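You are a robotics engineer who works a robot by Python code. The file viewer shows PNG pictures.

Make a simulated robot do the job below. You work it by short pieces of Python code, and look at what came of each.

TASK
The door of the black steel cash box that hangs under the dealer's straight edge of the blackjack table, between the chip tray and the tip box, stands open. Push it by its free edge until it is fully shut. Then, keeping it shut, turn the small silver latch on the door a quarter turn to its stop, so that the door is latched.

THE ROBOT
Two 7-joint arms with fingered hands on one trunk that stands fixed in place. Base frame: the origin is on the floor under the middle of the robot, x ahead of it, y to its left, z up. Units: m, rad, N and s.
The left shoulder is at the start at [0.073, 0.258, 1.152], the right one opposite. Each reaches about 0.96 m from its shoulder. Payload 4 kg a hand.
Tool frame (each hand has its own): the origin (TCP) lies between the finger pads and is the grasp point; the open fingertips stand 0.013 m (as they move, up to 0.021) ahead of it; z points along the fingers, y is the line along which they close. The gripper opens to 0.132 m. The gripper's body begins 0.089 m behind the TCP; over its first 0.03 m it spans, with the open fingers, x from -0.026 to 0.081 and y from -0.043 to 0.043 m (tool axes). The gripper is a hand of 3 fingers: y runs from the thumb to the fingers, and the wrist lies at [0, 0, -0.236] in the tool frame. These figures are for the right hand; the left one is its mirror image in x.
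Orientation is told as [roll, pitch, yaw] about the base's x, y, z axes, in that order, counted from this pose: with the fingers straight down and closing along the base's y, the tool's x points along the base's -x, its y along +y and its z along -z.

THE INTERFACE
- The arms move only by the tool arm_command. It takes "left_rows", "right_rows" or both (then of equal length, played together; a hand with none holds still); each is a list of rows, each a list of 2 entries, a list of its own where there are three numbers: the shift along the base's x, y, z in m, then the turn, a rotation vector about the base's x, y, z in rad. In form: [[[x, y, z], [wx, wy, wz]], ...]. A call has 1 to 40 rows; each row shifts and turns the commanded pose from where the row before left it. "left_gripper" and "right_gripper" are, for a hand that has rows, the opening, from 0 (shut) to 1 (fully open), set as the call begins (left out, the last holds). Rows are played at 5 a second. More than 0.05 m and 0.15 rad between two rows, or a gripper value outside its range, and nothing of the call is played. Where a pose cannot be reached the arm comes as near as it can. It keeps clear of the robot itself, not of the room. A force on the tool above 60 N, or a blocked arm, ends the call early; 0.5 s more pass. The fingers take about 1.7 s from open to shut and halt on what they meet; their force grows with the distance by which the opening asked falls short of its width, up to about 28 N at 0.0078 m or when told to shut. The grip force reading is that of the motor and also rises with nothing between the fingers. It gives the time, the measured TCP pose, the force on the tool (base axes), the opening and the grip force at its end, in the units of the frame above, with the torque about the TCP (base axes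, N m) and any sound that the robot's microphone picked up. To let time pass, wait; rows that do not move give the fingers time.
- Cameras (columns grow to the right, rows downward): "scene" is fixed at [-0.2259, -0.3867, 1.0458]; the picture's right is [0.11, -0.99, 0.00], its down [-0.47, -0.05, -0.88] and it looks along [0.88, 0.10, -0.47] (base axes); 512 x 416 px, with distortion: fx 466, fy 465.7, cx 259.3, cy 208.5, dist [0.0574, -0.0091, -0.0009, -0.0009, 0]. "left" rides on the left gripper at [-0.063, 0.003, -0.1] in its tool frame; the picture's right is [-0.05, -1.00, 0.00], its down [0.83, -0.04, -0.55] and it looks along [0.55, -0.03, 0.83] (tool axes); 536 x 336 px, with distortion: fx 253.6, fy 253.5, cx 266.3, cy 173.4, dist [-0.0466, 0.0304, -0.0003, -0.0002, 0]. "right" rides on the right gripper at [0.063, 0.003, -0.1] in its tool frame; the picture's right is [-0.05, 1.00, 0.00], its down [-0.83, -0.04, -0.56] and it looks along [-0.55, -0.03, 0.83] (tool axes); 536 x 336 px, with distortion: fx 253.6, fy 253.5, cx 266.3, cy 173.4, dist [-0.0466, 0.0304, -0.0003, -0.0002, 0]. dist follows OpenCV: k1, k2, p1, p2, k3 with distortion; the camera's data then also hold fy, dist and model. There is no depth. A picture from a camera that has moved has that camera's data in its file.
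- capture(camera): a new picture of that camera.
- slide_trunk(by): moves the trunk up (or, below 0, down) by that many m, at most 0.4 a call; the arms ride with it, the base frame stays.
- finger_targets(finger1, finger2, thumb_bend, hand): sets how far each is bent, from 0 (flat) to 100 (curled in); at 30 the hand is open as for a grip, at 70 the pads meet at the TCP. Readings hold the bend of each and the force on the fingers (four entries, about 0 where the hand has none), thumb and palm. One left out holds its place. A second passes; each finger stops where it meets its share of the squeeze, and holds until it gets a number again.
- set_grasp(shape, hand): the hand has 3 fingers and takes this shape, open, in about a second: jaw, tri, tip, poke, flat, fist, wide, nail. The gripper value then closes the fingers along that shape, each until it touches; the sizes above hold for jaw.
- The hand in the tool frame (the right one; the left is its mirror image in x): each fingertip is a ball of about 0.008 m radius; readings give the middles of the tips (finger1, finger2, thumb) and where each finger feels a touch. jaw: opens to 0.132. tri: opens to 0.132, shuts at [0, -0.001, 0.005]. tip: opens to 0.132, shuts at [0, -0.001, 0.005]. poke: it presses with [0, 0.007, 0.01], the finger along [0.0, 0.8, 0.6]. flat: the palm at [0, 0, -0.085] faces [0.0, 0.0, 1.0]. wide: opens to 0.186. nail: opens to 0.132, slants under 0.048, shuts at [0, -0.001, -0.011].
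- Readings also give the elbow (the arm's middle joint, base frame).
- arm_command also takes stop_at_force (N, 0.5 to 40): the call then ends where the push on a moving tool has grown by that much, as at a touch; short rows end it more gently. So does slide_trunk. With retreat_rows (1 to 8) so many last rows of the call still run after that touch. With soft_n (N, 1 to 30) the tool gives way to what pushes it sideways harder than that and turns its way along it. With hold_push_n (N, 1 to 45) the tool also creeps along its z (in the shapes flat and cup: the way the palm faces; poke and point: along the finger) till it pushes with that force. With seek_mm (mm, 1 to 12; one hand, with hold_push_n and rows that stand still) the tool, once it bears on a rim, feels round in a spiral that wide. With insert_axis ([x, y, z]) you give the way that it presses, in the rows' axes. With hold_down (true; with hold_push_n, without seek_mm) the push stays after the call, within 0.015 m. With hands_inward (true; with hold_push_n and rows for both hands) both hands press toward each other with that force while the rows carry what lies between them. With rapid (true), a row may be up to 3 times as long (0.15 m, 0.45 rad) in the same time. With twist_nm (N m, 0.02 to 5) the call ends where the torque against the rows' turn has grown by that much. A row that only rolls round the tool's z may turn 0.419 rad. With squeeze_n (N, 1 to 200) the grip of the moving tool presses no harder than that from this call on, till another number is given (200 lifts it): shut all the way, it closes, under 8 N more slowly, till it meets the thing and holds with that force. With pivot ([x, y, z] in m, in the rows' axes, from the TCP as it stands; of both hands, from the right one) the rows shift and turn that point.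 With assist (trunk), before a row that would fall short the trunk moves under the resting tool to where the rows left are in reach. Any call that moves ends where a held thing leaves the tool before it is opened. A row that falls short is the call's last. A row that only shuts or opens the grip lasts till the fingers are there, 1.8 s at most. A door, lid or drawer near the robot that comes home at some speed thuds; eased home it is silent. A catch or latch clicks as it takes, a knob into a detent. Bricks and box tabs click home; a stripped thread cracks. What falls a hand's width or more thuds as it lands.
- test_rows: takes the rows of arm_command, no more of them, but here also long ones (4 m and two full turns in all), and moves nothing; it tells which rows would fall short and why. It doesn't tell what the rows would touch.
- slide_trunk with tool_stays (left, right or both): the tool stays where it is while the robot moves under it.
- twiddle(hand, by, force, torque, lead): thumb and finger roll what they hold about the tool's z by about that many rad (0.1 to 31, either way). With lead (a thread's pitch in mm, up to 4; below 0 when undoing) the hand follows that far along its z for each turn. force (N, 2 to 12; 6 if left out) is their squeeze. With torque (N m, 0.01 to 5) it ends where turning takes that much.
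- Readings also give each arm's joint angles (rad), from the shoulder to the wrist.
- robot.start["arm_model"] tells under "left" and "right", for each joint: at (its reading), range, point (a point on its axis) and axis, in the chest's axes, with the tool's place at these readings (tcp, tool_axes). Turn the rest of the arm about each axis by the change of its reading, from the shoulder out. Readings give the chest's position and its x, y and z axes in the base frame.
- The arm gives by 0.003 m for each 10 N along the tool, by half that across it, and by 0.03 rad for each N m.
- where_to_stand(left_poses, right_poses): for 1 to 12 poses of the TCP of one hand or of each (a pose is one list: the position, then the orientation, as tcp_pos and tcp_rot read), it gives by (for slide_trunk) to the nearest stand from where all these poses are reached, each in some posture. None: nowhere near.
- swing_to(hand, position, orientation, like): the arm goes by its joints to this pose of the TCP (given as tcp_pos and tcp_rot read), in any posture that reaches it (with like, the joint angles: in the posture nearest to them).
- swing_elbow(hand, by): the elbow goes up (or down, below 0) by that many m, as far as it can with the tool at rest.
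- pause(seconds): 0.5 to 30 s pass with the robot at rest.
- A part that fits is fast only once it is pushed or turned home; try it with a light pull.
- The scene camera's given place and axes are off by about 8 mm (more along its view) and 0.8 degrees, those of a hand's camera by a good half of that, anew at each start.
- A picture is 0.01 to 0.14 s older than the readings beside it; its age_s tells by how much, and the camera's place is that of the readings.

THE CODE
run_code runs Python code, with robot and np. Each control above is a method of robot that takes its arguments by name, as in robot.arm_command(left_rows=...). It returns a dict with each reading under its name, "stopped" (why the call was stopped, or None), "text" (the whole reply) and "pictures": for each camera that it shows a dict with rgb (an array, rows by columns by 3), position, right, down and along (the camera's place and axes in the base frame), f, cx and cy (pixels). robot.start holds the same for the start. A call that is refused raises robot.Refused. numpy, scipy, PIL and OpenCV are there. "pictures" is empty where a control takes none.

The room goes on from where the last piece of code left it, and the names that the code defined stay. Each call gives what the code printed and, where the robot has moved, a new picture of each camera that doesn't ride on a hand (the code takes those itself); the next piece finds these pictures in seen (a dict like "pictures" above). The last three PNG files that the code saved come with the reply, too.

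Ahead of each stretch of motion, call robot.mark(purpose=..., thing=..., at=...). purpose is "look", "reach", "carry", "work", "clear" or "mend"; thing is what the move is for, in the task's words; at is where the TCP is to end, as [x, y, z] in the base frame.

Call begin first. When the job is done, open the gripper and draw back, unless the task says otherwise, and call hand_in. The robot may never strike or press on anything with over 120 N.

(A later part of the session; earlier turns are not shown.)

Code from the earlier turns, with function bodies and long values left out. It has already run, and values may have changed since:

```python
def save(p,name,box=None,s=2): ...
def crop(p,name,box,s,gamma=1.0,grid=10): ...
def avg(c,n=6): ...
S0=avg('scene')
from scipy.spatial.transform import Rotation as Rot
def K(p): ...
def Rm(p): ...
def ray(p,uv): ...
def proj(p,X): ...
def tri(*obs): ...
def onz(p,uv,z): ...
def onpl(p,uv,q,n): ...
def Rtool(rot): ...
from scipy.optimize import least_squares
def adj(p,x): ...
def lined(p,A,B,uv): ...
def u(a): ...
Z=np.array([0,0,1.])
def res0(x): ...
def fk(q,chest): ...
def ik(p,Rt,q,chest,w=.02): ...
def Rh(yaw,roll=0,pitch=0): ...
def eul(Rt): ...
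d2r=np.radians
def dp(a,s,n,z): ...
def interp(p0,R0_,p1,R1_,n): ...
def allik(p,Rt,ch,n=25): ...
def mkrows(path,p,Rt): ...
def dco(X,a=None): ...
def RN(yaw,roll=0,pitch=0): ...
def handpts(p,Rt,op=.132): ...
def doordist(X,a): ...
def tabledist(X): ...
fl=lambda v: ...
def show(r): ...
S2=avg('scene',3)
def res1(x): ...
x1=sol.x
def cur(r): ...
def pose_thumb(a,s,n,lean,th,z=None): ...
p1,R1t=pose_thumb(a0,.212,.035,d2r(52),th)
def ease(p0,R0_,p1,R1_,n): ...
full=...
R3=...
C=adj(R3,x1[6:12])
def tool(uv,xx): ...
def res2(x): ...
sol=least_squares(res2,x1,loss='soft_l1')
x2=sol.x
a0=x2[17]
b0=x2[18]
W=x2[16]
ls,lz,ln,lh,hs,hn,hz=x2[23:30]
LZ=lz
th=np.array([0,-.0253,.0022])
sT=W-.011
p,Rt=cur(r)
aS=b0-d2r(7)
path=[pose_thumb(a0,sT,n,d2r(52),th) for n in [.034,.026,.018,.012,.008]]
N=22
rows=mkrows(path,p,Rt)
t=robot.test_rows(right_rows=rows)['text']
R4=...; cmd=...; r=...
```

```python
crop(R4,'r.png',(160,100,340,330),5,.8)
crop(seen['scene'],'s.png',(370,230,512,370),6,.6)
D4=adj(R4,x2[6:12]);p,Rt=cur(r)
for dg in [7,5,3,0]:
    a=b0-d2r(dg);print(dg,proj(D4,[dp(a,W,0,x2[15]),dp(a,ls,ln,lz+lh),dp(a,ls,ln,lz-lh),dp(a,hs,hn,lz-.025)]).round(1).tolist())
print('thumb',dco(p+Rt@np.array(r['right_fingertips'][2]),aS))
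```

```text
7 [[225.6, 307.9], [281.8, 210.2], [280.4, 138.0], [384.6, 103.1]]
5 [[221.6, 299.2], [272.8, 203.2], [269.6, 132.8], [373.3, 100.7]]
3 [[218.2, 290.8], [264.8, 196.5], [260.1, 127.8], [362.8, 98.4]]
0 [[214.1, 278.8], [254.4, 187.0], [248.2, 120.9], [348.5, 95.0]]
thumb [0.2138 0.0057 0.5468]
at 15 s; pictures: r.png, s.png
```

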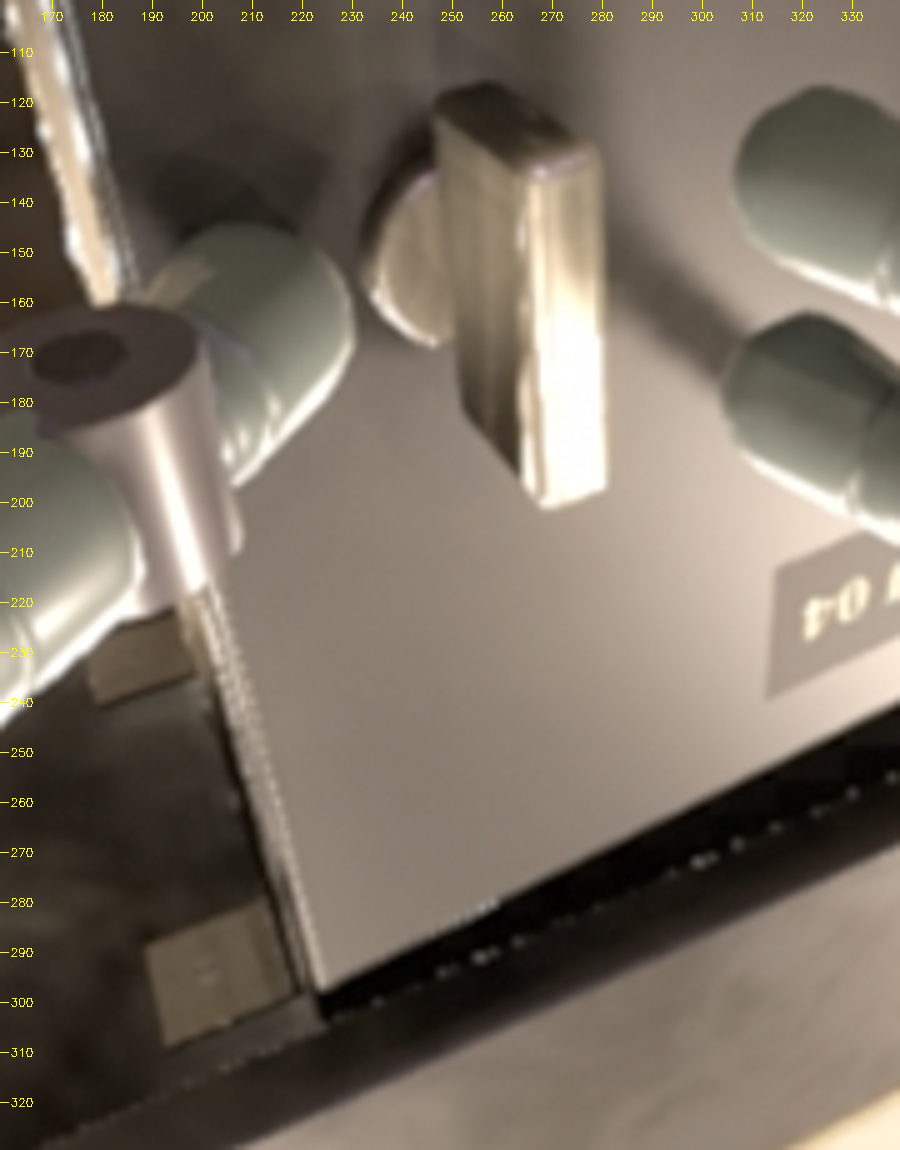

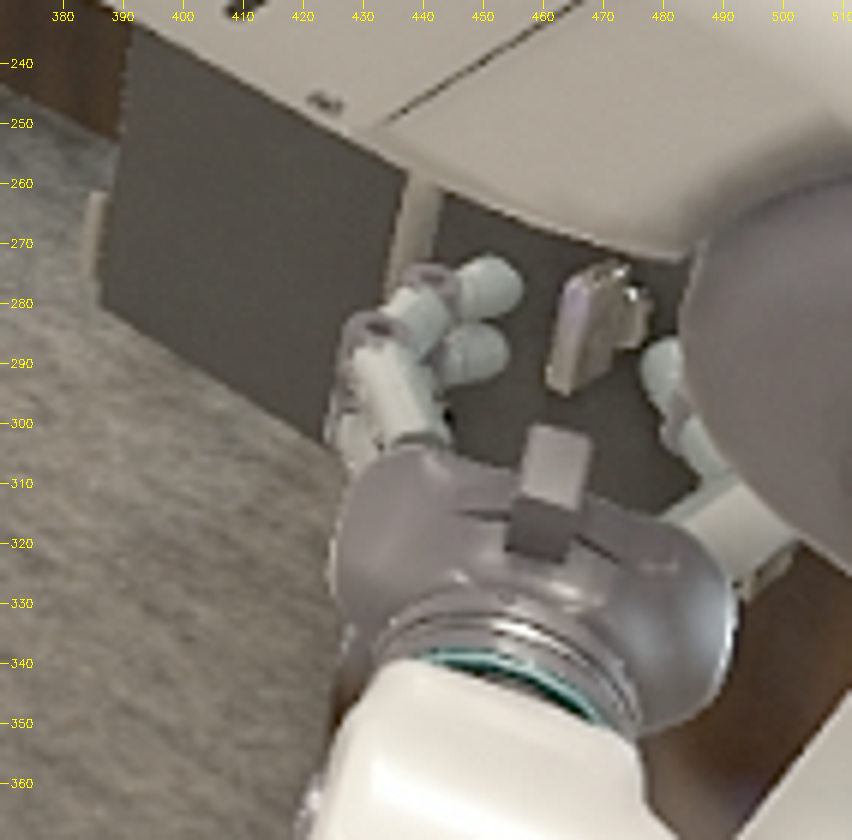

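```python
path=[pose_thumb(aS+d2r(k),sT-.0005,.008,d2r(31-.5*k),th) for k in np.linspace(0,9.5,11)[1:]]
robot.mark(purpose='work',thing='cash box door, pushed shut by its free edge',at=fl(path[6][0]))
r=robot.arm_command(right_rows=mkrows(path,*cmd),stop_at_force=4);print(r['text'])
p,Rt=cur(r);print('thumb',dco(p+Rt@np.array(r['right_fingertips'][2]),b0))
R5=avg('right',4);crop(R5,'r.png',(0,0,536,336),2,.7,grid=20);crop(R5,'r2.png',(160,100,340,330),5,.8)
```

```text
time_s: 17.1
left_tcp_pos: [0.4023, -0.0067, 0.5959]
left_tcp_rot: [-0.003, 0.149, 0.0]
left_wrist_force: [0.0, -0.1, -0.1]
left_moment: [0.03, 0.0, 0.0]
left_opening: 0.1319
left_grasp_force: 0.0
left_shape: jaw
left_bend: [30.0, 30.0, 30.0]
left_finger forces: [0.0, 0.0, 0.0, 0.0, 0.0, 0.0]
left_fingertips: [[-0.0129, 0.0745, 0.005], [0.0122, 0.074, 0.0052], [-0.0005, -0.0746, 0.0043]]
left_joint angles: [0.82, 0.29, -1.162, 2.14, 0.728, -2.012, 3.012]
left_elbow: [0.2875, 0.3277, 0.7133]
right_tcp_pos: [0.4885, -0.673, 0.5468]
right_tcp_rot: [1.428, -1.569, -1.745]
right_wrist_force: [-0.8, 2.1, 0.0]
right_moment: [0.03, 0.0, -0.01]
right_opening: 0.0328
right_grasp_force: 0.1
right_shape: jaw
right_bend: [60.0, 60.0, 60.0]
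right_finger forces: [0.0, 0.0, 0.0, 0.0, 2.4, 0.0]
right_fingertips: [[0.0115, 0.0258, 0.0053], [-0.0119, 0.0248, 0.0058], [0.0005, -0.0248, 0.0038]]
right_touch: [-, -, [-0.0009, -0.0275, 0.0136]]
right_joint angles: [-0.192, 1.175, -0.405, 1.222, -1.669, -1.052, 1.592]
right_elbow: [0.0794, -0.565, 0.8748]
right joints allow a turn about the tool's z of: [1.396, -4.538]
trunk travel left (down, up): [-0.074, 0.388]
chest position: [0.0994, -0.0026, 1.0235]
chest axes: [[0.9267, 0.0009, -0.3758], [-0.0001, 1.0, 0.0021], [0.3758, -0.0019, 0.9267]]
stopped in row 7 (right hand): the force on the tool changed by as much as was asked; the commanded pose now lies on the row's line, as far along as the tool got
thumb [0.2109 0.0158 0.5463]
at 17 s; pictures: scene, r.png, r2.png
```

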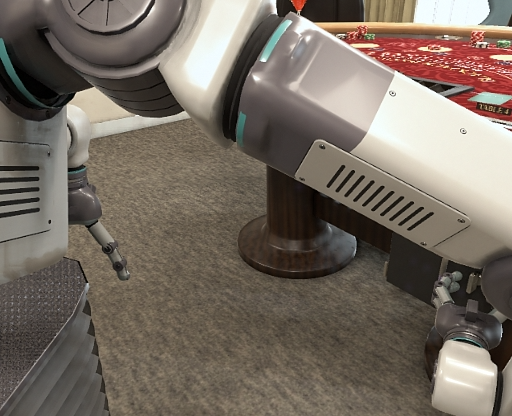

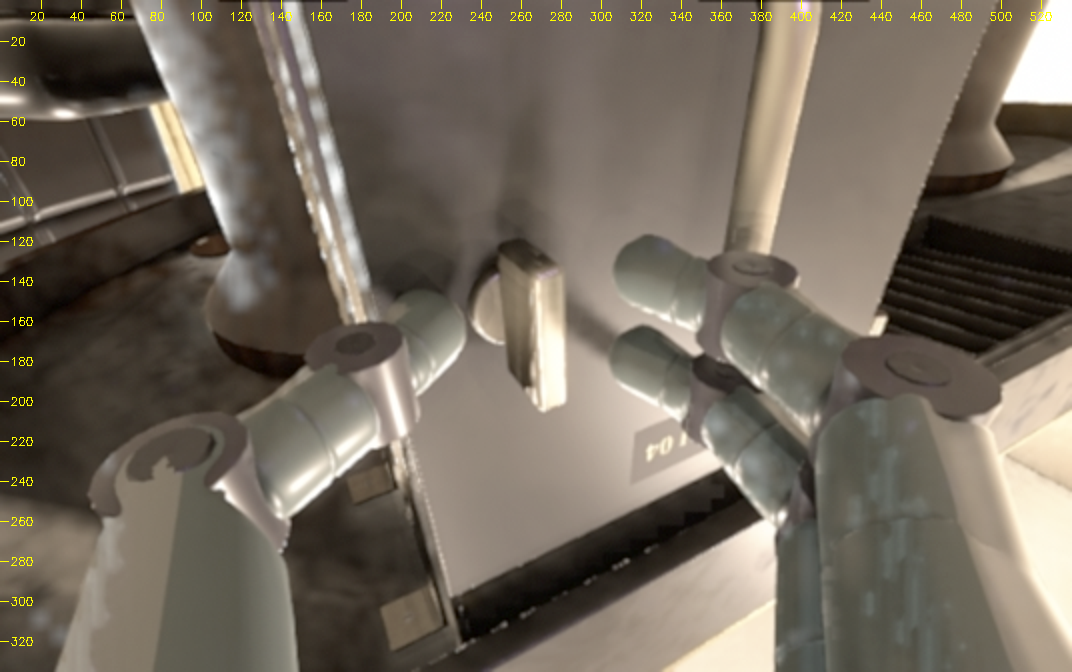

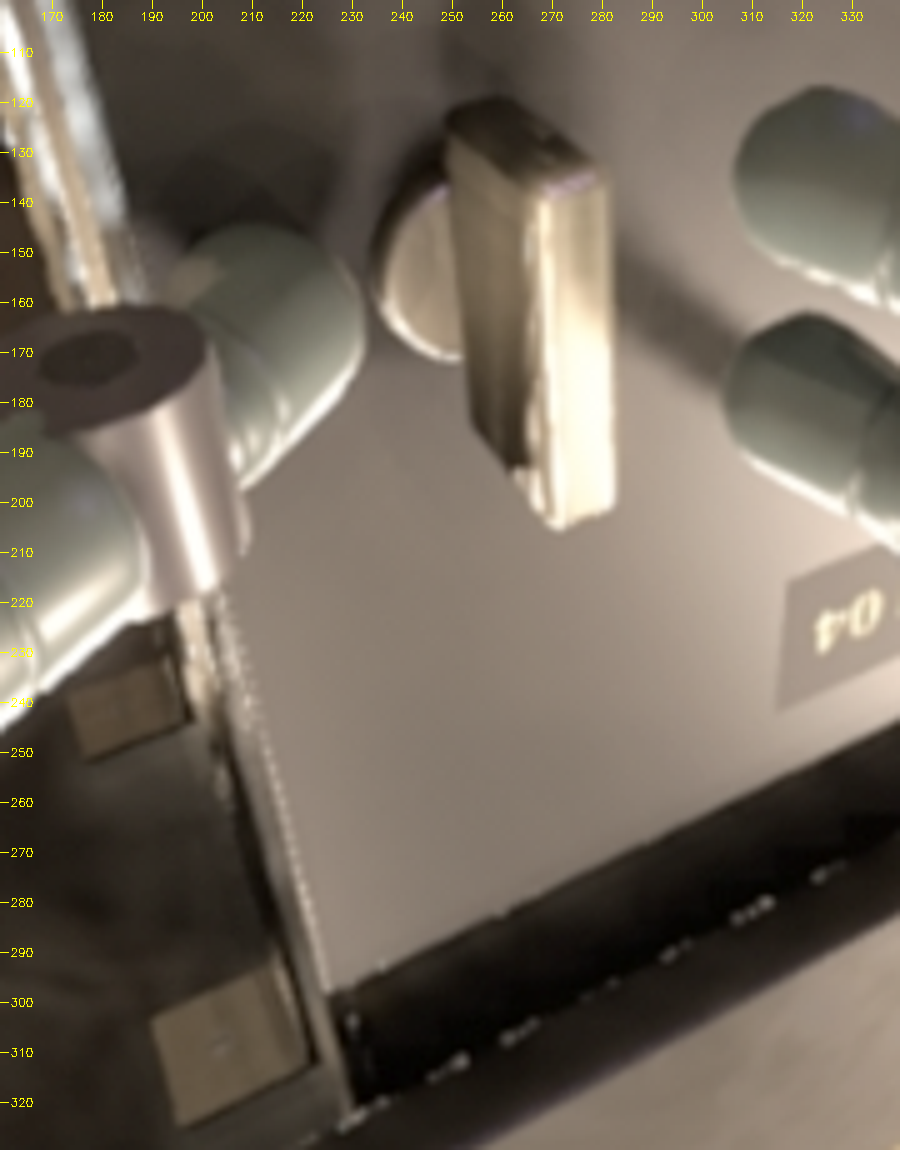

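```python
S5=avg('scene',8)
crop(S5,'s.png',(375,230,512,345),7,.6)
from scipy.ndimage import gaussian_filter1d
def edge(p,us,v_of,w=4):
    g=p['rgb'].astype(float).mean(2);out=[]
    for u_ in us:
        v0=int(round(v_of(u_)));c=gaussian_filter1d(g[v0-8:v0+9,u_],.8);d=np.gradient(c)[8-w:9+w];d=np.clip(d-.4*d.max(),0,None)
        out.append((u_,v0-w+(d*np.arange(len(d))).sum()/d.sum()))
    return np.array(out)
Sx=adj(S0,x2[:6])
for nm,p_,us in [('box',S2,range(390,445)),('box',S2,range(390,430)),('door',S5,range(390,430))]:
    e=edge(p_,us,lambda u_:280+(u_-388)*.57);X=np.array([dco(onz(Sx,tuple(uv),x2[14]),b0) for uv in e]);c=np.polyfit(X[:,0],X[:,1],1)
    print(nm,'deg',np.degrees(c[0]),'off',c[1],X[[0,-1],0],np.std(X[:,1]-np.polyval(c,X[:,0])))
E=adj(R5,x2[6:12]);p,Rt=cur(r)
tc=dco(p+Rt@np.array([-0.0009,-0.0275,0.0136]),b0);print('touch',tc)
for n_ in [.030,.032,.034,.036]:
    print(n_,[dco(onpl(E,uv,dp(b0,0,n_,0),u(b0-np.pi/2)),b0) for uv in [(276.7,203.7),(274,135.5),(267,170),(282,168)]])
print('corner',dco(onz(E,(226,298),x2[15]),b0))
```

```text
box deg 0.5479494140834489 off -0.0026315070086187853 [0.0125 0.1403] 0.0010762689044581952
box deg 0.3324999284866193 off -0.0024629115480791527 [0.0125 0.1073] 0.0012010252625976787
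door deg -0.30937644976653933 off 0.004105220080908083 [0.0166 0.1104] 0.001183674517505664
touch [0.2089 0.0058 0.5476]
0.03 [array([0.1867, 0.03  , 0.5688]), array([0.187 , 0.03  , 0.5315]), array([0.191 , 0.03  , 0.5473]), array([0.1834, 0.03  , 0.5487])]
0.032 [array([0.1878, 0.032 , 0.5669]), array([0.188 , 0.032 , 0.5304]), array([0.192 , 0.032 , 0.5458]), array([0.1845, 0.032 , 0.5473])]
0.034 [array([0.1888, 0.034 , 0.5649]), array([0.1891, 0.034 , 0.5293]), array([0.1929, 0.034 , 0.5444]), array([0.1857, 0.034 , 0.5458])]
0.036 [array([0.1898, 0.036 , 0.5629]), array([0.1901, 0.036 , 0.5282]), array([0.1939, 0.036 , 0.5429]), array([0.1868, 0.036 , 0.5443])]
corner [0.2189 0.0047 0.6676]
at 17 s; pictures: s.png
```

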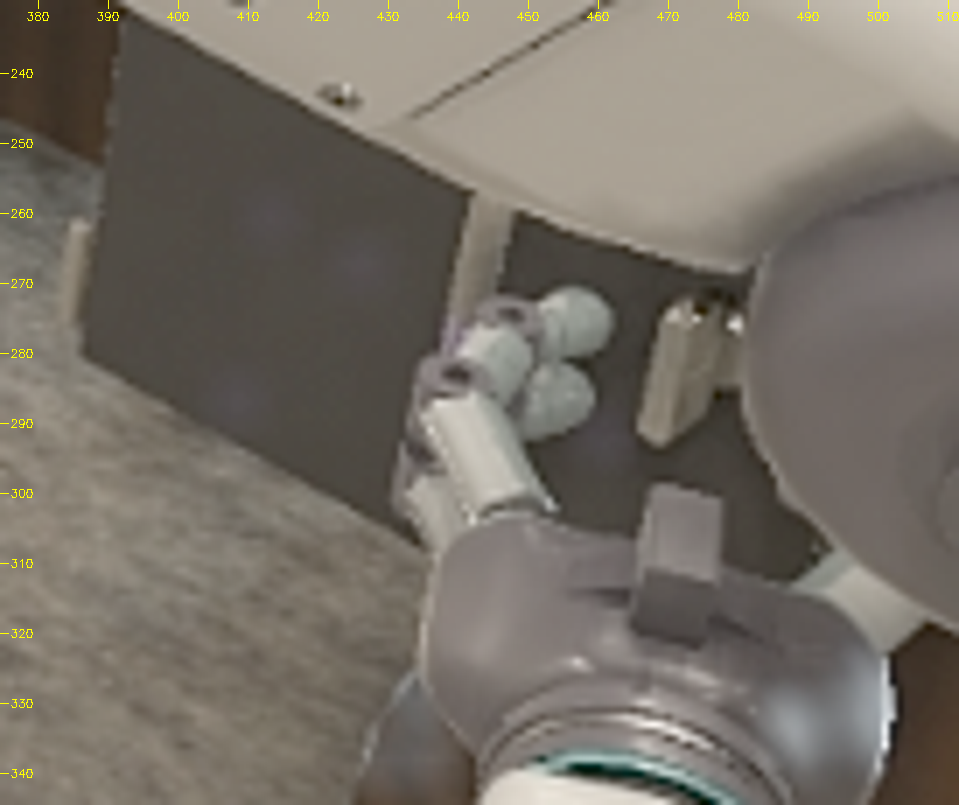

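```python
nO=u(b0-np.pi/2);LS,LZ=.188,.5483
p,Rt=cur(r);print(dco(p,b0))
Rg=RN(b0+np.pi/2+d2r(13));pg=dp(b0,LS,.0225,LZ)-Rg@np.array([0,0,.0045])
robot.mark(purpose='reach',thing='small silver latch',at=fl(pg))
r=robot.arm_command(right_rows=mkrows(ease(p,Rt,pg,Rg,5),p,Rt),right_gripper=.019/.132);show(r)
p,Rt=cur(r);print([dco(p+Rt@np.array(t),b0) for t in r['right_fingertips']],r.get('right_touch'))
R6=avg('right',4);crop(R6,'r.png',(150,60,420,335),4,.8)
crop(avg('scene',4),'s.png',(375,230,512,345),7,.6)
```

```text
[0.1904 0.0303 0.5468]
{'stopped': None, 'time_s': 18.6, 'right_tcp_pos': [0.4929, -0.6747, 0.5494], 'right_tcp_rot': [-0.917, -1.568, 0.362], 'right_wrist_force': [-0.3, 0.0, -0.2], 'right_moment': [0.02, -0.01, 0.01], 'right_opening': 0.0199, 'right_grasp_force': 0.0, 'right_finger forces': [0.0, 0.0, 0.1, 0.0, 0.0, 0.0], 'right_fingertips': [[0.0113, 0.0164, 0.0057], [-0.0116, 0.0179, 0.0046], [0.0005, -0.0186, 0.0042]], 'right_joint angles': [-0.202, 1.066, -0.318, 1.326, -1.442, -1.038, 1.292], 'right_elbow': [0.0615, -0.5522, 0.8498], 'chest position': [0.0994, -0.0026, 1.0235]}
[array([0.1713, 0.0242, 0.5381]), array([0.17  , 0.0256, 0.561 ]), array([0.2057, 0.0177, 0.5489])] None
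at 19 s; pictures: scene, r.png, s.png
```

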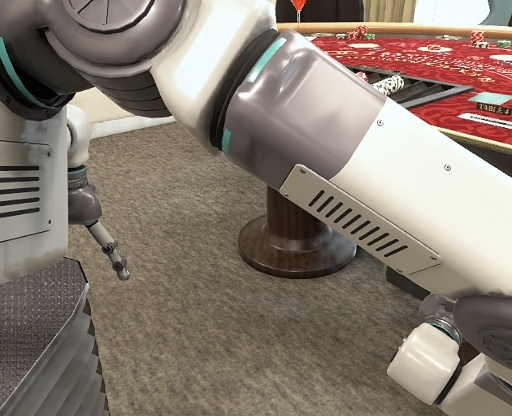

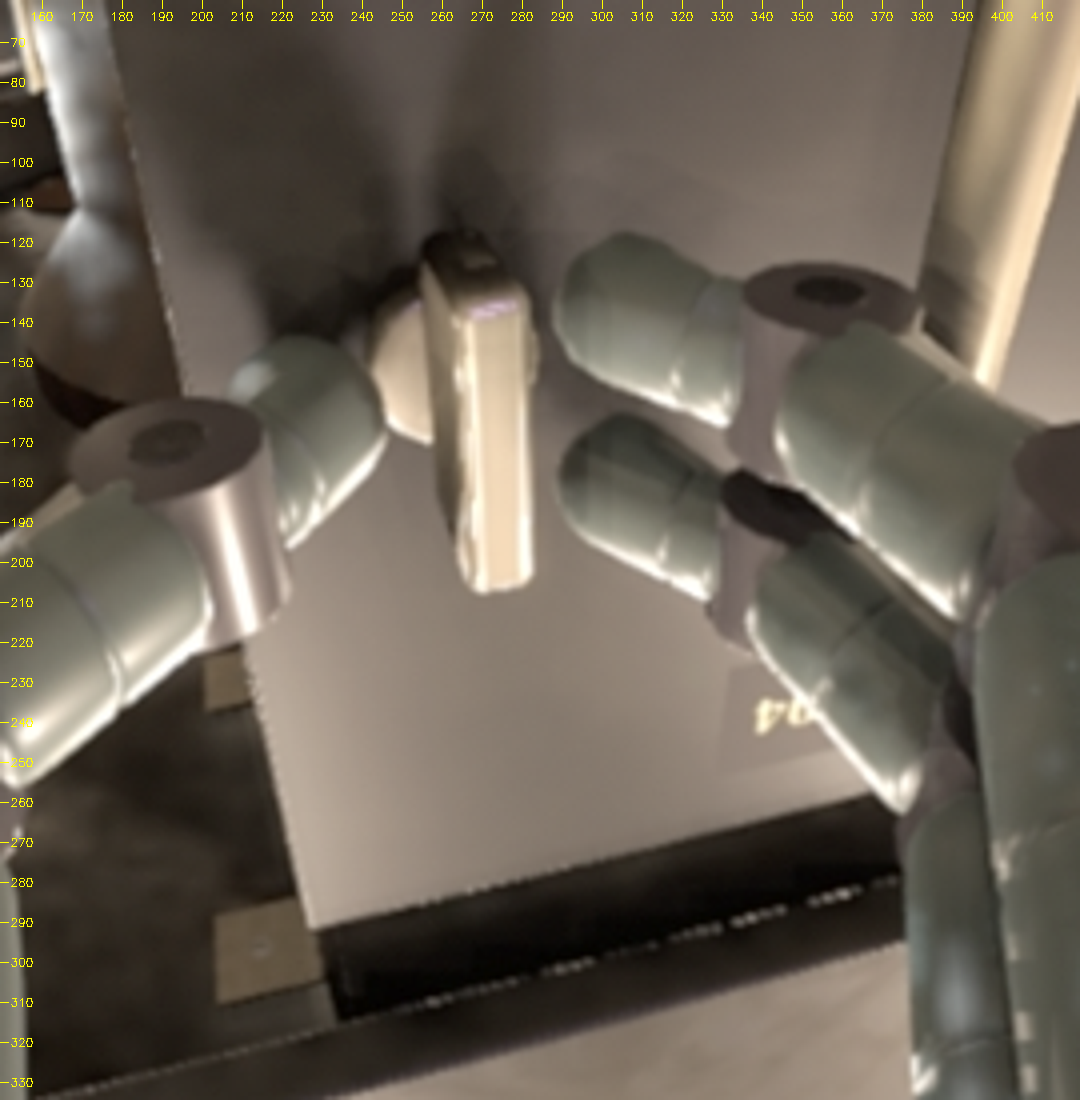

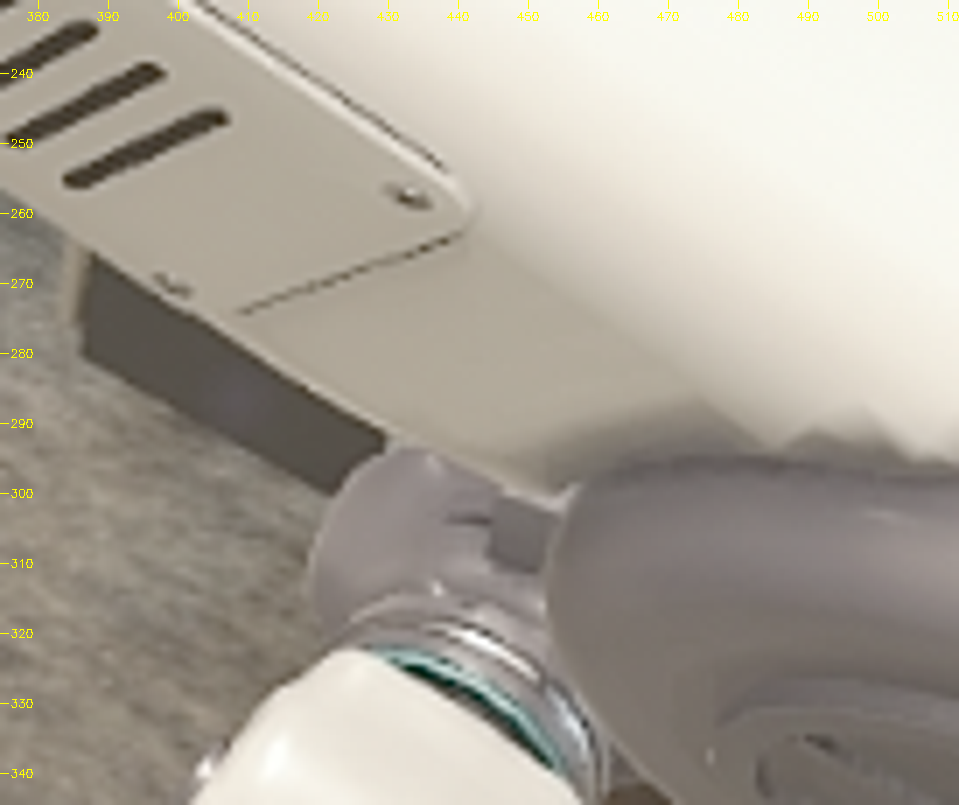

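```python
E=adj(R6,x2[6:12])
print('corner',dco(onz(E,(227,291.5),x2[15]),b0),[dco(onpl(E,uv,dp(b0,0,.032,0),nO),b0) for uv in [(274.5,206.5),(273,135.5)]])
robot.mark(purpose='reach',thing='small silver latch',at=fl(p))
r=robot.arm_command(right_rows=[[[0,0,0],[0,0,0]]]*3,right_gripper=0,squeeze_n=22);show(r)
p,Rt=cur(r);print([dco(p+Rt@np.array(t),b0) for t in r['right_fingertips']],r.get('right_touch'))
R7=avg('right',4);crop(R7,'r.png',(150,60,420,335),4,.8)
```

```text
corner [0.2192 0.0021 0.6676] [array([0.1873, 0.032 , 0.5639]), array([0.187 , 0.032 , 0.5287])]
{'stopped': None, 'time_s': 20.1, 'right_tcp_pos': [0.4932, -0.6746, 0.5493], 'right_tcp_rot': [-0.824, -1.568, 0.271], 'right_wrist_force': [1.6, 0.7, 0.1], 'right_moment': [0.03, 0.02, -0.05], 'right_opening': 0.005, 'right_grasp_force': 22.3, 'right_finger forces': [10.3, 10.1, 0.0, 0.1, 19.8, 0.0], 'right_fingertips': [[0.0113, 0.0096, 0.0052], [-0.0116, 0.0102, 0.0046], [-0.0005, -0.0087, 0.0022]], 'right_joint angles': [-0.201, 1.065, -0.318, 1.325, -1.442, -1.038, 1.29], 'right_elbow': [0.0635, -0.5519, 0.8485], 'chest position': [0.0995, -0.0025, 1.0235]}
[array([0.1777, 0.023 , 0.538 ]), array([0.1772, 0.0237, 0.5609]), array([0.1962, 0.0217, 0.5498])] [[0.0122, 0.0053, 0.0036], [-0.0125, 0.0056, 0.0034], [-0.0008, -0.0035, 0.0053]]
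at 20 s; pictures: scene, r.png
```

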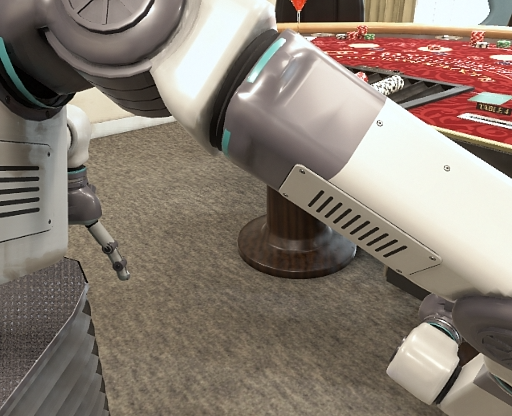

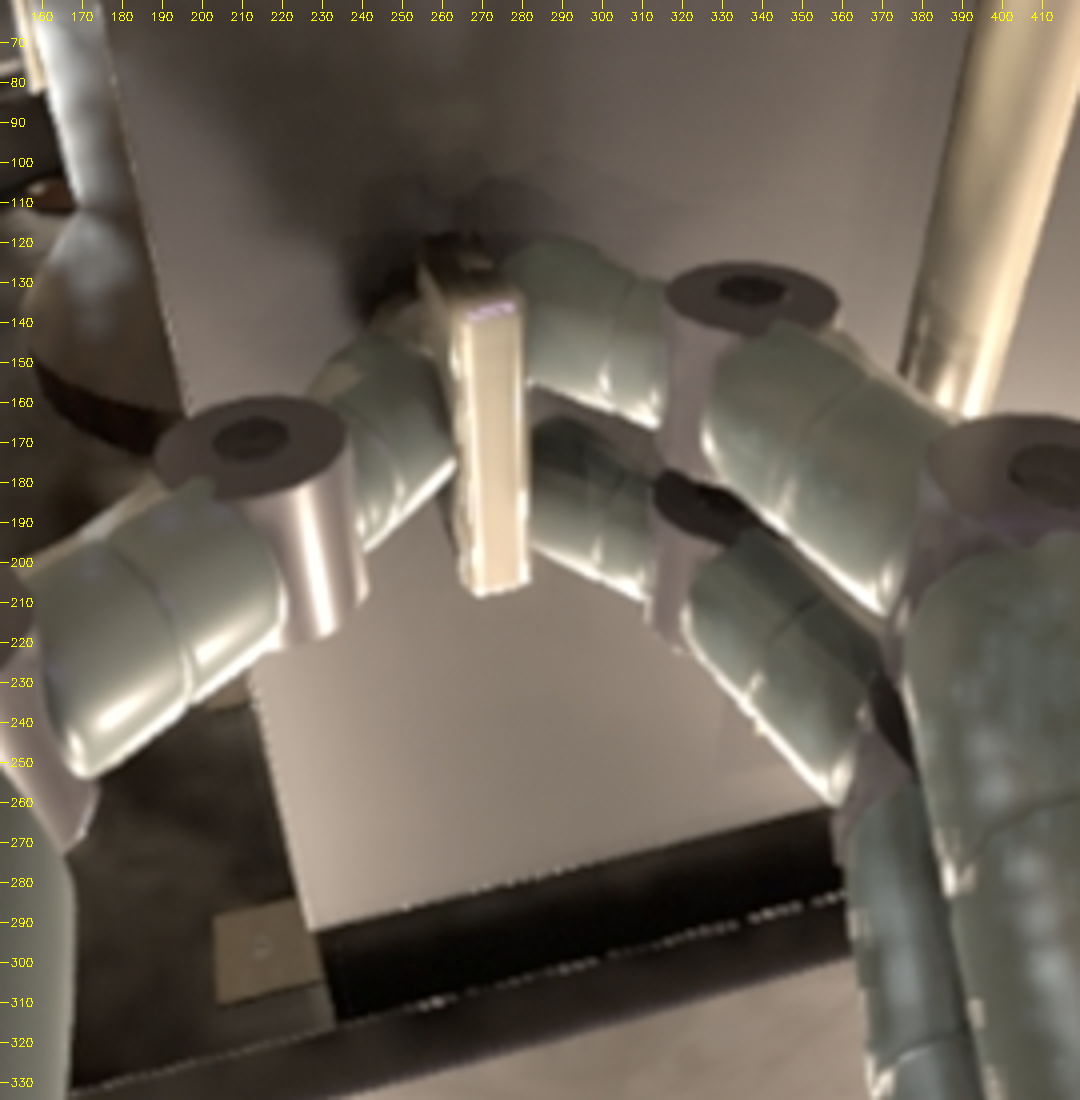

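```python
piv=dp(b0,.187,.0225,.5485);p,Rt=cur(r);Rg0=Rt.copy();pg0=p.copy()
steps=[0,0,3,6,8,8,8,8,8,8,8,7,6,5,4,3,2,2,2,2]
print(sum(steps))
rows=[[[0,0,0],fl(nO*d2r(s))] for s in steps]
robot.mark(purpose='work',thing='small silver latch, a quarter turn with the door held shut',at=fl(piv+Rot.from_rotvec(nO*np.pi/2).apply(p-piv)))
kw=dict(right_rows=rows,pivot=fl(piv-p),hold_push_n=5,twist_nm=.25)
try: r=robot.arm_command(insert_axis=fl(-nO),**kw)
except robot.Refused as e:
    print('refused',e); r=robot.arm_command(**kw)
print(r['text'][r['text'].find('right_tcp_pos'):])
p,Rt=cur(r);print('turned',np.degrees(Rot.from_matrix(Rt@Rg0.T).as_rotvec()@nO),dco(p,b0),dco(pg0,b0),'moment',np.array(r['right_moment'])@nO,'push',np.array(r['right_wrist_force'])@nO)
R8=avg('right',4);crop(R8,'r.png',(0,0,536,336),2,.7,grid=20)
```

```text
98
right_tcp_pos: [0.4936, -0.6739, 0.5502]
right_tcp_rot: [-1.346, 0.129, 0.783]
right_wrist_force: [-6.6, 0.6, 3.9]
right_moment: [0.06, -0.19, -0.06]
right_opening: 0.005
right_grasp_force: 21.7
right_shape: jaw
right_bend: [69.0, 70.0, 68.0]
right_finger forces: [12.8, 9.1, 0.0, 0.0, 30.7, 0.1]
right_fingertips: [[0.0113, 0.0096, 0.0052], [-0.0114, 0.0074, 0.0053], [0.0007, -0.0096, 0.0029]]
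right_touch: [[0.0128, 0.0047, 0.0045], [-0.0106, 0.0019, 0.0029], [-0.0007, -0.0061, 0.0049]]
right_joint angles: [-0.187, 1.18, -0.408, 1.585, -0.843, -1.11, -0.766]
right_elbow: [0.0829, -0.5668, 0.8774]
right joints allow a turn about the tool's z of: [4.189, -2.269]
trunk travel left (down, up): [-0.074, 0.388]
chest position: [0.0992, -0.0018, 1.0234]
chest axes: [[0.9269, 0.0005, -0.3752], [0.0001, 1.0, 0.0015], [0.3752, -0.0014, 0.9269]]
turned 97.25238949089774 [0.1875 0.0261 0.5502] [0.1882 0.0259 0.5493] moment -0.17661528691284425 push 5.098598084873486
at 24 s; pictures: scene, r.png
```

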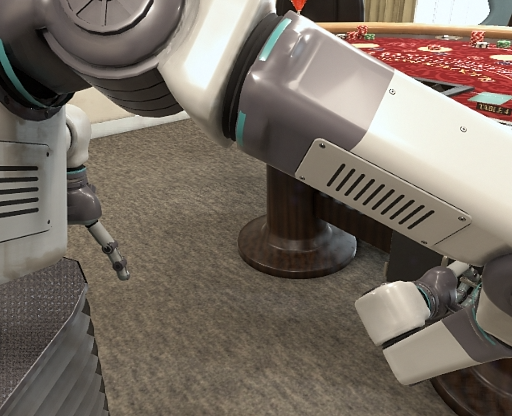

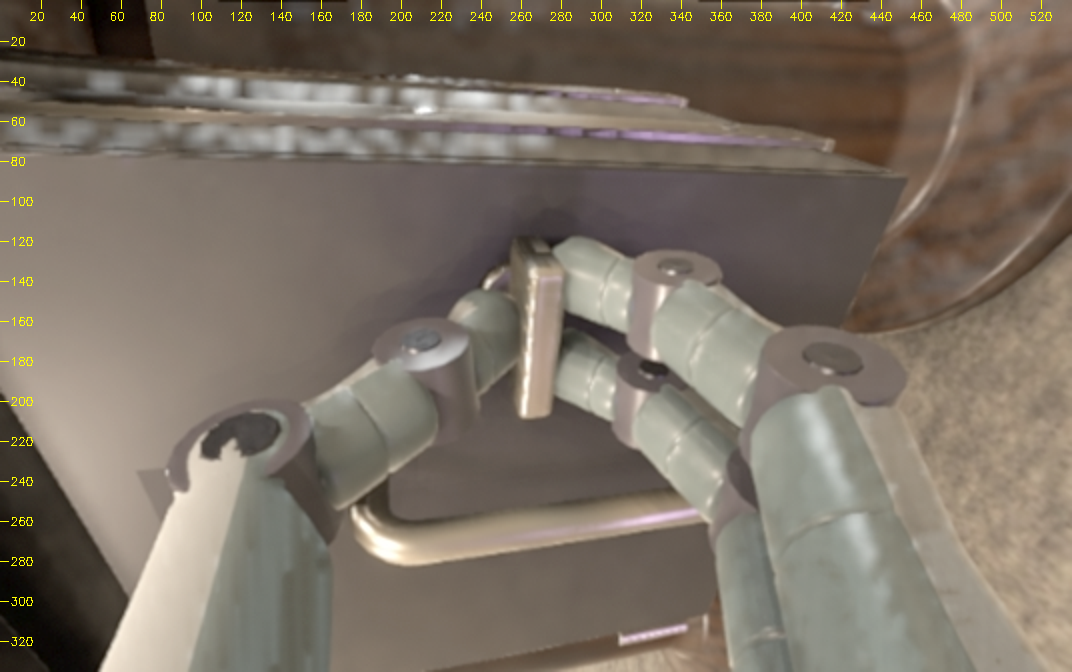

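```python
print(r['stopped'],[k for k in r if 'sound' in k])
crop(R8,'r.png',(225,105,315,225),9,.9,grid=5)
crop(R7,'r2.png',(225,105,315,225),9,.9,grid=5)
def ang(Rr,uv1,uv2,n_):
    E=adj(Rr,x2[6:12]);a,b=[dco(onpl(E,uv,dp(b0,0,n_,0),nO),b0) for uv in (uv1,uv2)];d=b-a
    return a,b,np.degrees(np.arctan2(d[0],-d[2]))
print('wing now',ang(R8,(267,208),(272,136),.031))
print('wing before',ang(R7,(274,207.5),(272.3,136),.031))
print('door edge',ang(R8,(10,76),(452,87.5),.003))
```

```text
None []
wing now (array([0.1724, 0.031 , 0.5523]), array([0.2082, 0.031 , 0.5533]), np.float64(91.55737247318638))
wing before (array([0.1871, 0.031 , 0.5652]), array([0.1868, 0.031 , 0.5292]), np.float64(-0.4354692954889032))
door edge (array([0.2215, 0.003 , 0.6458]), array([0.2224, 0.003 , 0.4448]), np.float64(0.2524571613372336))
at 24 s; pictures: r.png, r2.png
```

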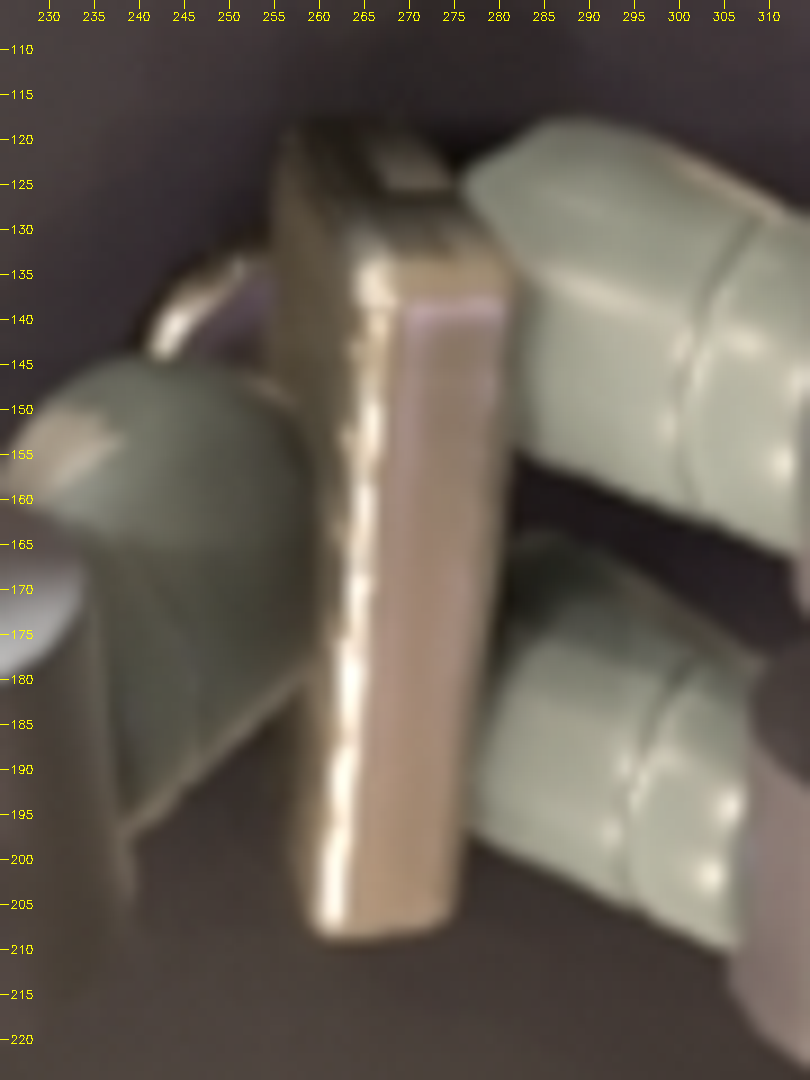

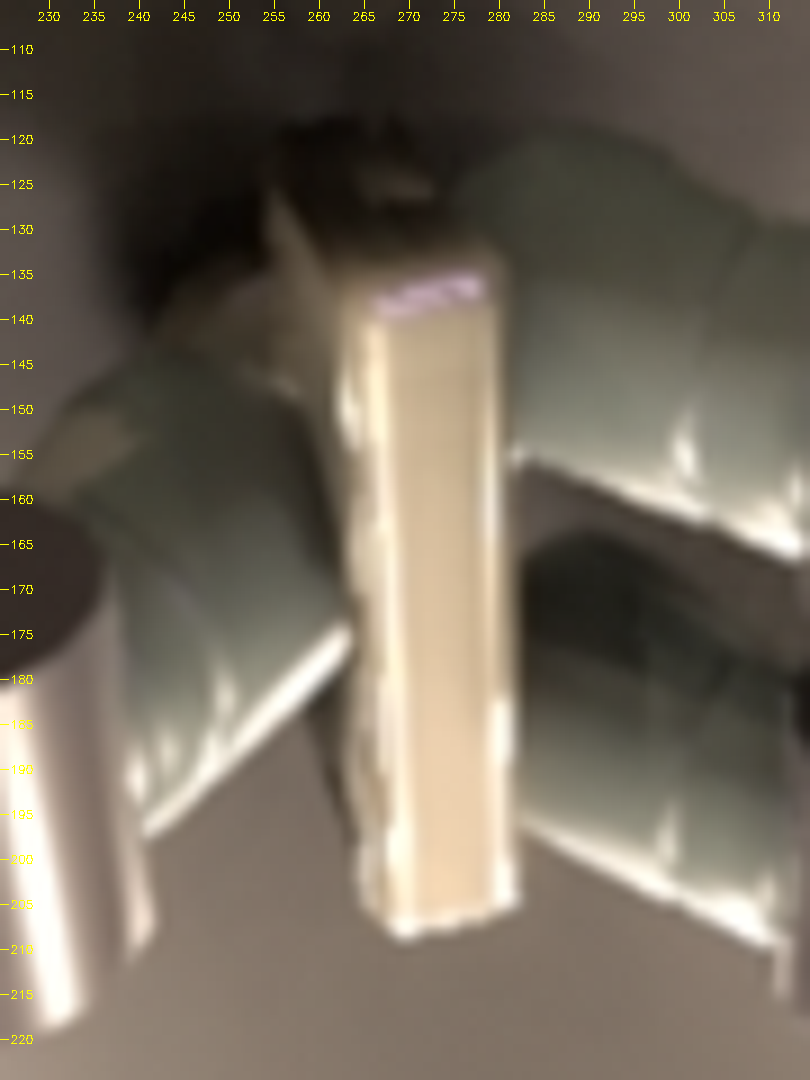

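```python
p,Rt=cur(r);back=nO*.98+Z*.15
rows1=[[[0,0,0],[0,0,0]]]*2+[[fl(back*d),[0,0,0]] for d in [.004,.009,.013,.014]]
rows2=[[fl(back*d),[0,0,0]] for d in [.014,.016,.016,.016,.013,.009,.006]]
t=robot.test_rows(right_rows=rows1+rows2)['text'];print(t)
if t.startswith('every'):
    robot.mark(purpose='clear',thing='small silver latch',at=fl(p+back*.13))
    r=robot.arm_command(right_rows=rows1,right_gripper=.027/.132);show(r)
    if r['stopped'] is None:
        r=robot.arm_command(right_rows=rows2,right_gripper=1.0);show(r)
    R9=avg('right',4);crop(R9,'r.png',(0,0,536,336),2,.7,grid=20)
    S9=avg('scene',4);crop(S9,'s.png',(370,170,512,350),6,.6)
```

```text
every row is in reach
right fingertips at the last pose, as now bent (base frame): [[0.398, -0.595, 0.56], [0.416, -0.579, 0.559], [0.41, -0.587, 0.578]]
{'stopped': None, 'time_s': 27.9, 'right_tcp_pos': [0.4685, -0.6451, 0.5558], 'right_tcp_rot': [-1.342, 0.136, 0.786], 'right_wrist_force': [0.1, 0.1, 0.9], 'right_moment': [0.0, 0.03, -0.03], 'right_opening': 0.0258, 'right_grasp_force': 0.0, 'right_finger forces': [0.1, 0.0, 0.0, 0.0, 0.1, 0.0], 'right_fingertips': [[0.0126, 0.021, 0.0054], [-0.0114, 0.0211, 0.0043], [-0.0003, -0.0229, 0.0046]], 'right_joint angles': [-0.286, 1.203, -0.393, 1.691, -0.84, -1.208, -0.775], 'right_elbow': [0.0742, -0.5706, 0.885], 'chest position': [0.0995, -0.0022, 1.0228]}
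{'stopped': None, 'time_s': 29.8, 'right_tcp_pos': [0.4052, -0.5846, 0.5696], 'right_tcp_rot': [-1.342, 0.136, 0.786], 'right_wrist_force': [-0.2, 0.4, 0.0], 'right_moment': [0.02, -0.01, -0.02], 'right_opening': 0.1319, 'right_grasp_force': 0.0, 'right_finger forces': [0.1, 0.0, 0.0, 0.1, 0.0, 0.0], 'right_fingertips': [[0.0117, 0.0745, 0.0042], [-0.0115, 0.0739, 0.006], [0.0, -0.0755, 0.0041]], 'right_joint angles': [-0.485, 1.229, -0.379, 1.894, -0.883, -1.419, -0.763], 'right_elbow': [0.0539, -0.5745, 0.906], 'chest position': [0.0993, -0.0021, 1.0228]}
at 30 s; pictures: scene, r.png, s.png
```

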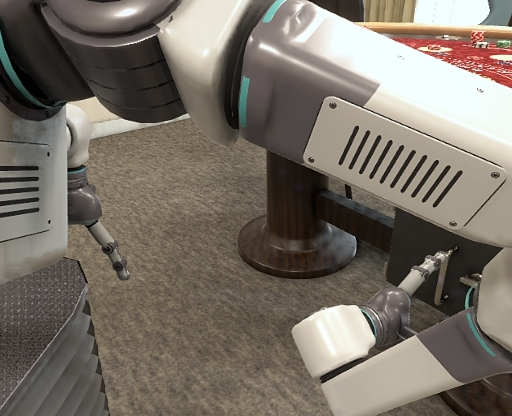

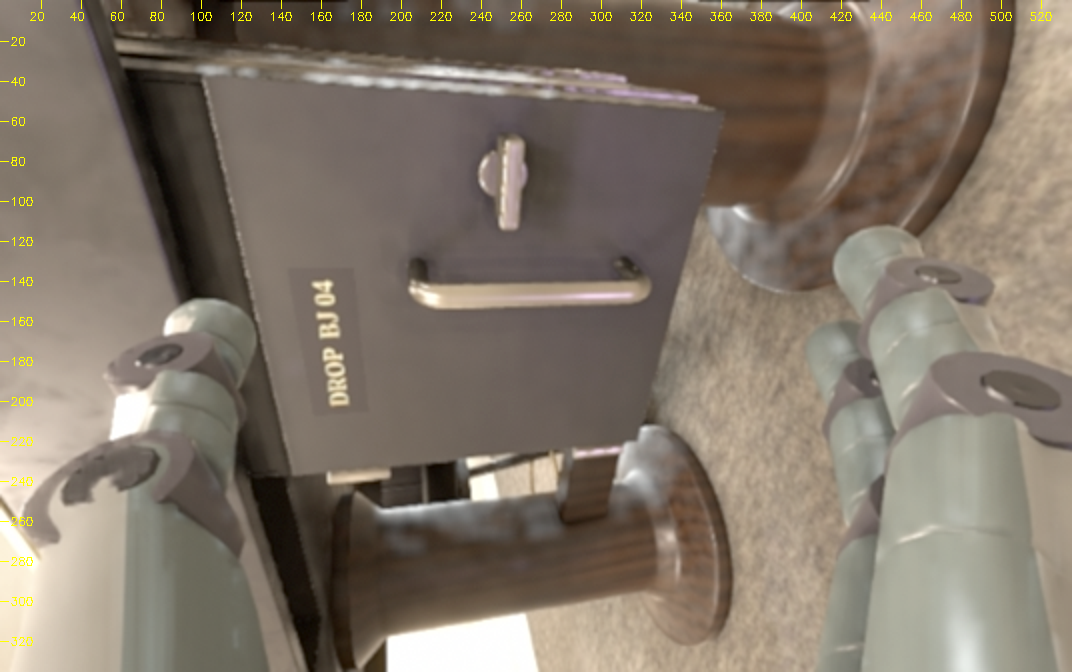

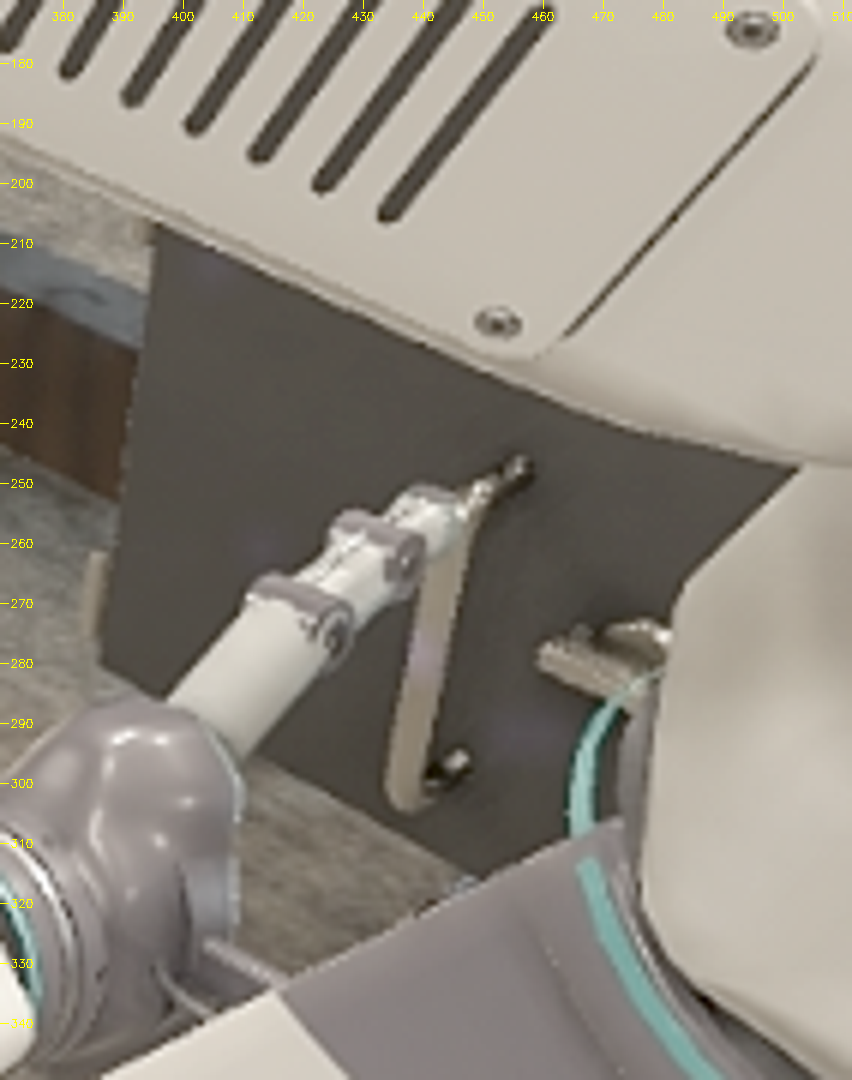

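```python
crop(R9,'r.png',(220,25,370,125),7,.9)
print('wing',ang(R9,(253.3,114),(256.7,67.5),.031));print('edge',ang(R9,(102,37.3),(360.5,55.5),.003))
for nm,p_ in [('pressed',S5),('now',S9)]:
    e=edge(p_,range(414,430),lambda u_:280+(u_-388)*.57);print(nm,e[:,1].mean())
E=adj(R9,x2[6:12])
print([dco(onz(E,uv,z),b0) for uv,z in [((102,37.3),x2[15]),((145,236),x2[15]),((360.5,55.5),x2[14])]])
```

```text
wing (array([0.1703, 0.031 , 0.5516]), array([0.209 , 0.031 , 0.5514]), np.float64(89.66626771787139))
edge (array([0.2205, 0.003 , 0.6672]), array([0.221, 0.003, 0.443]), np.float64(0.12967775796663014))
pressed 300.6524772977853
now 300.6624822795802
[array([0.2203, 0.0017, 0.6676]), array([0.0121, 0.0072, 0.6676]), array([0.221 , 0.0037, 0.4435])]
at 30 s; pictures: r.png
```

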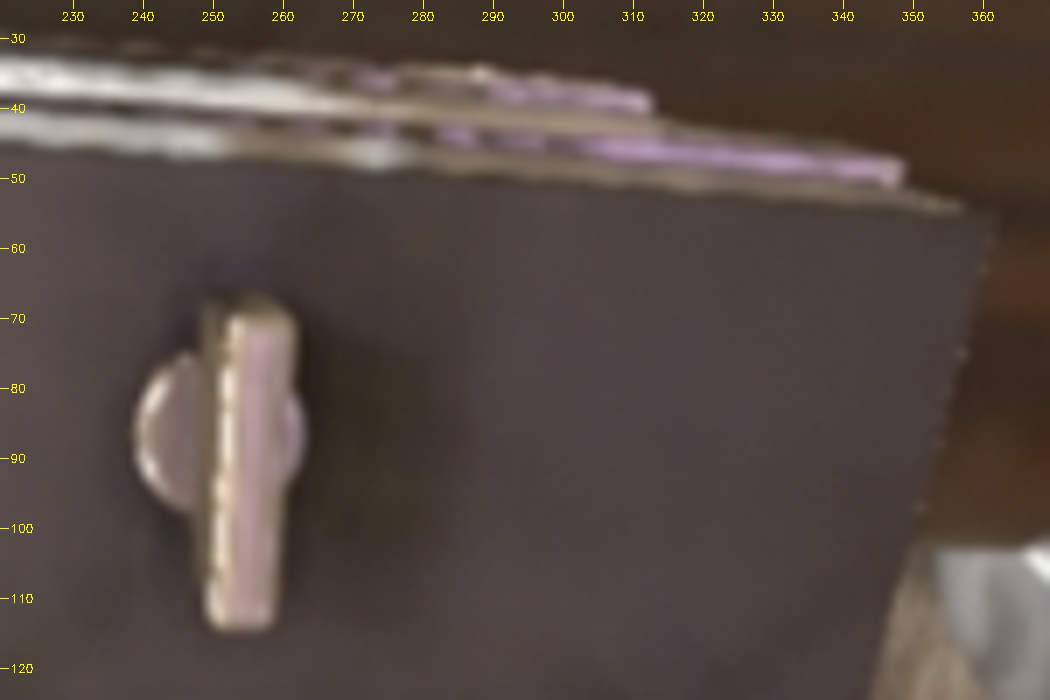

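Request:
hand_in()

```text
Handed in.
```

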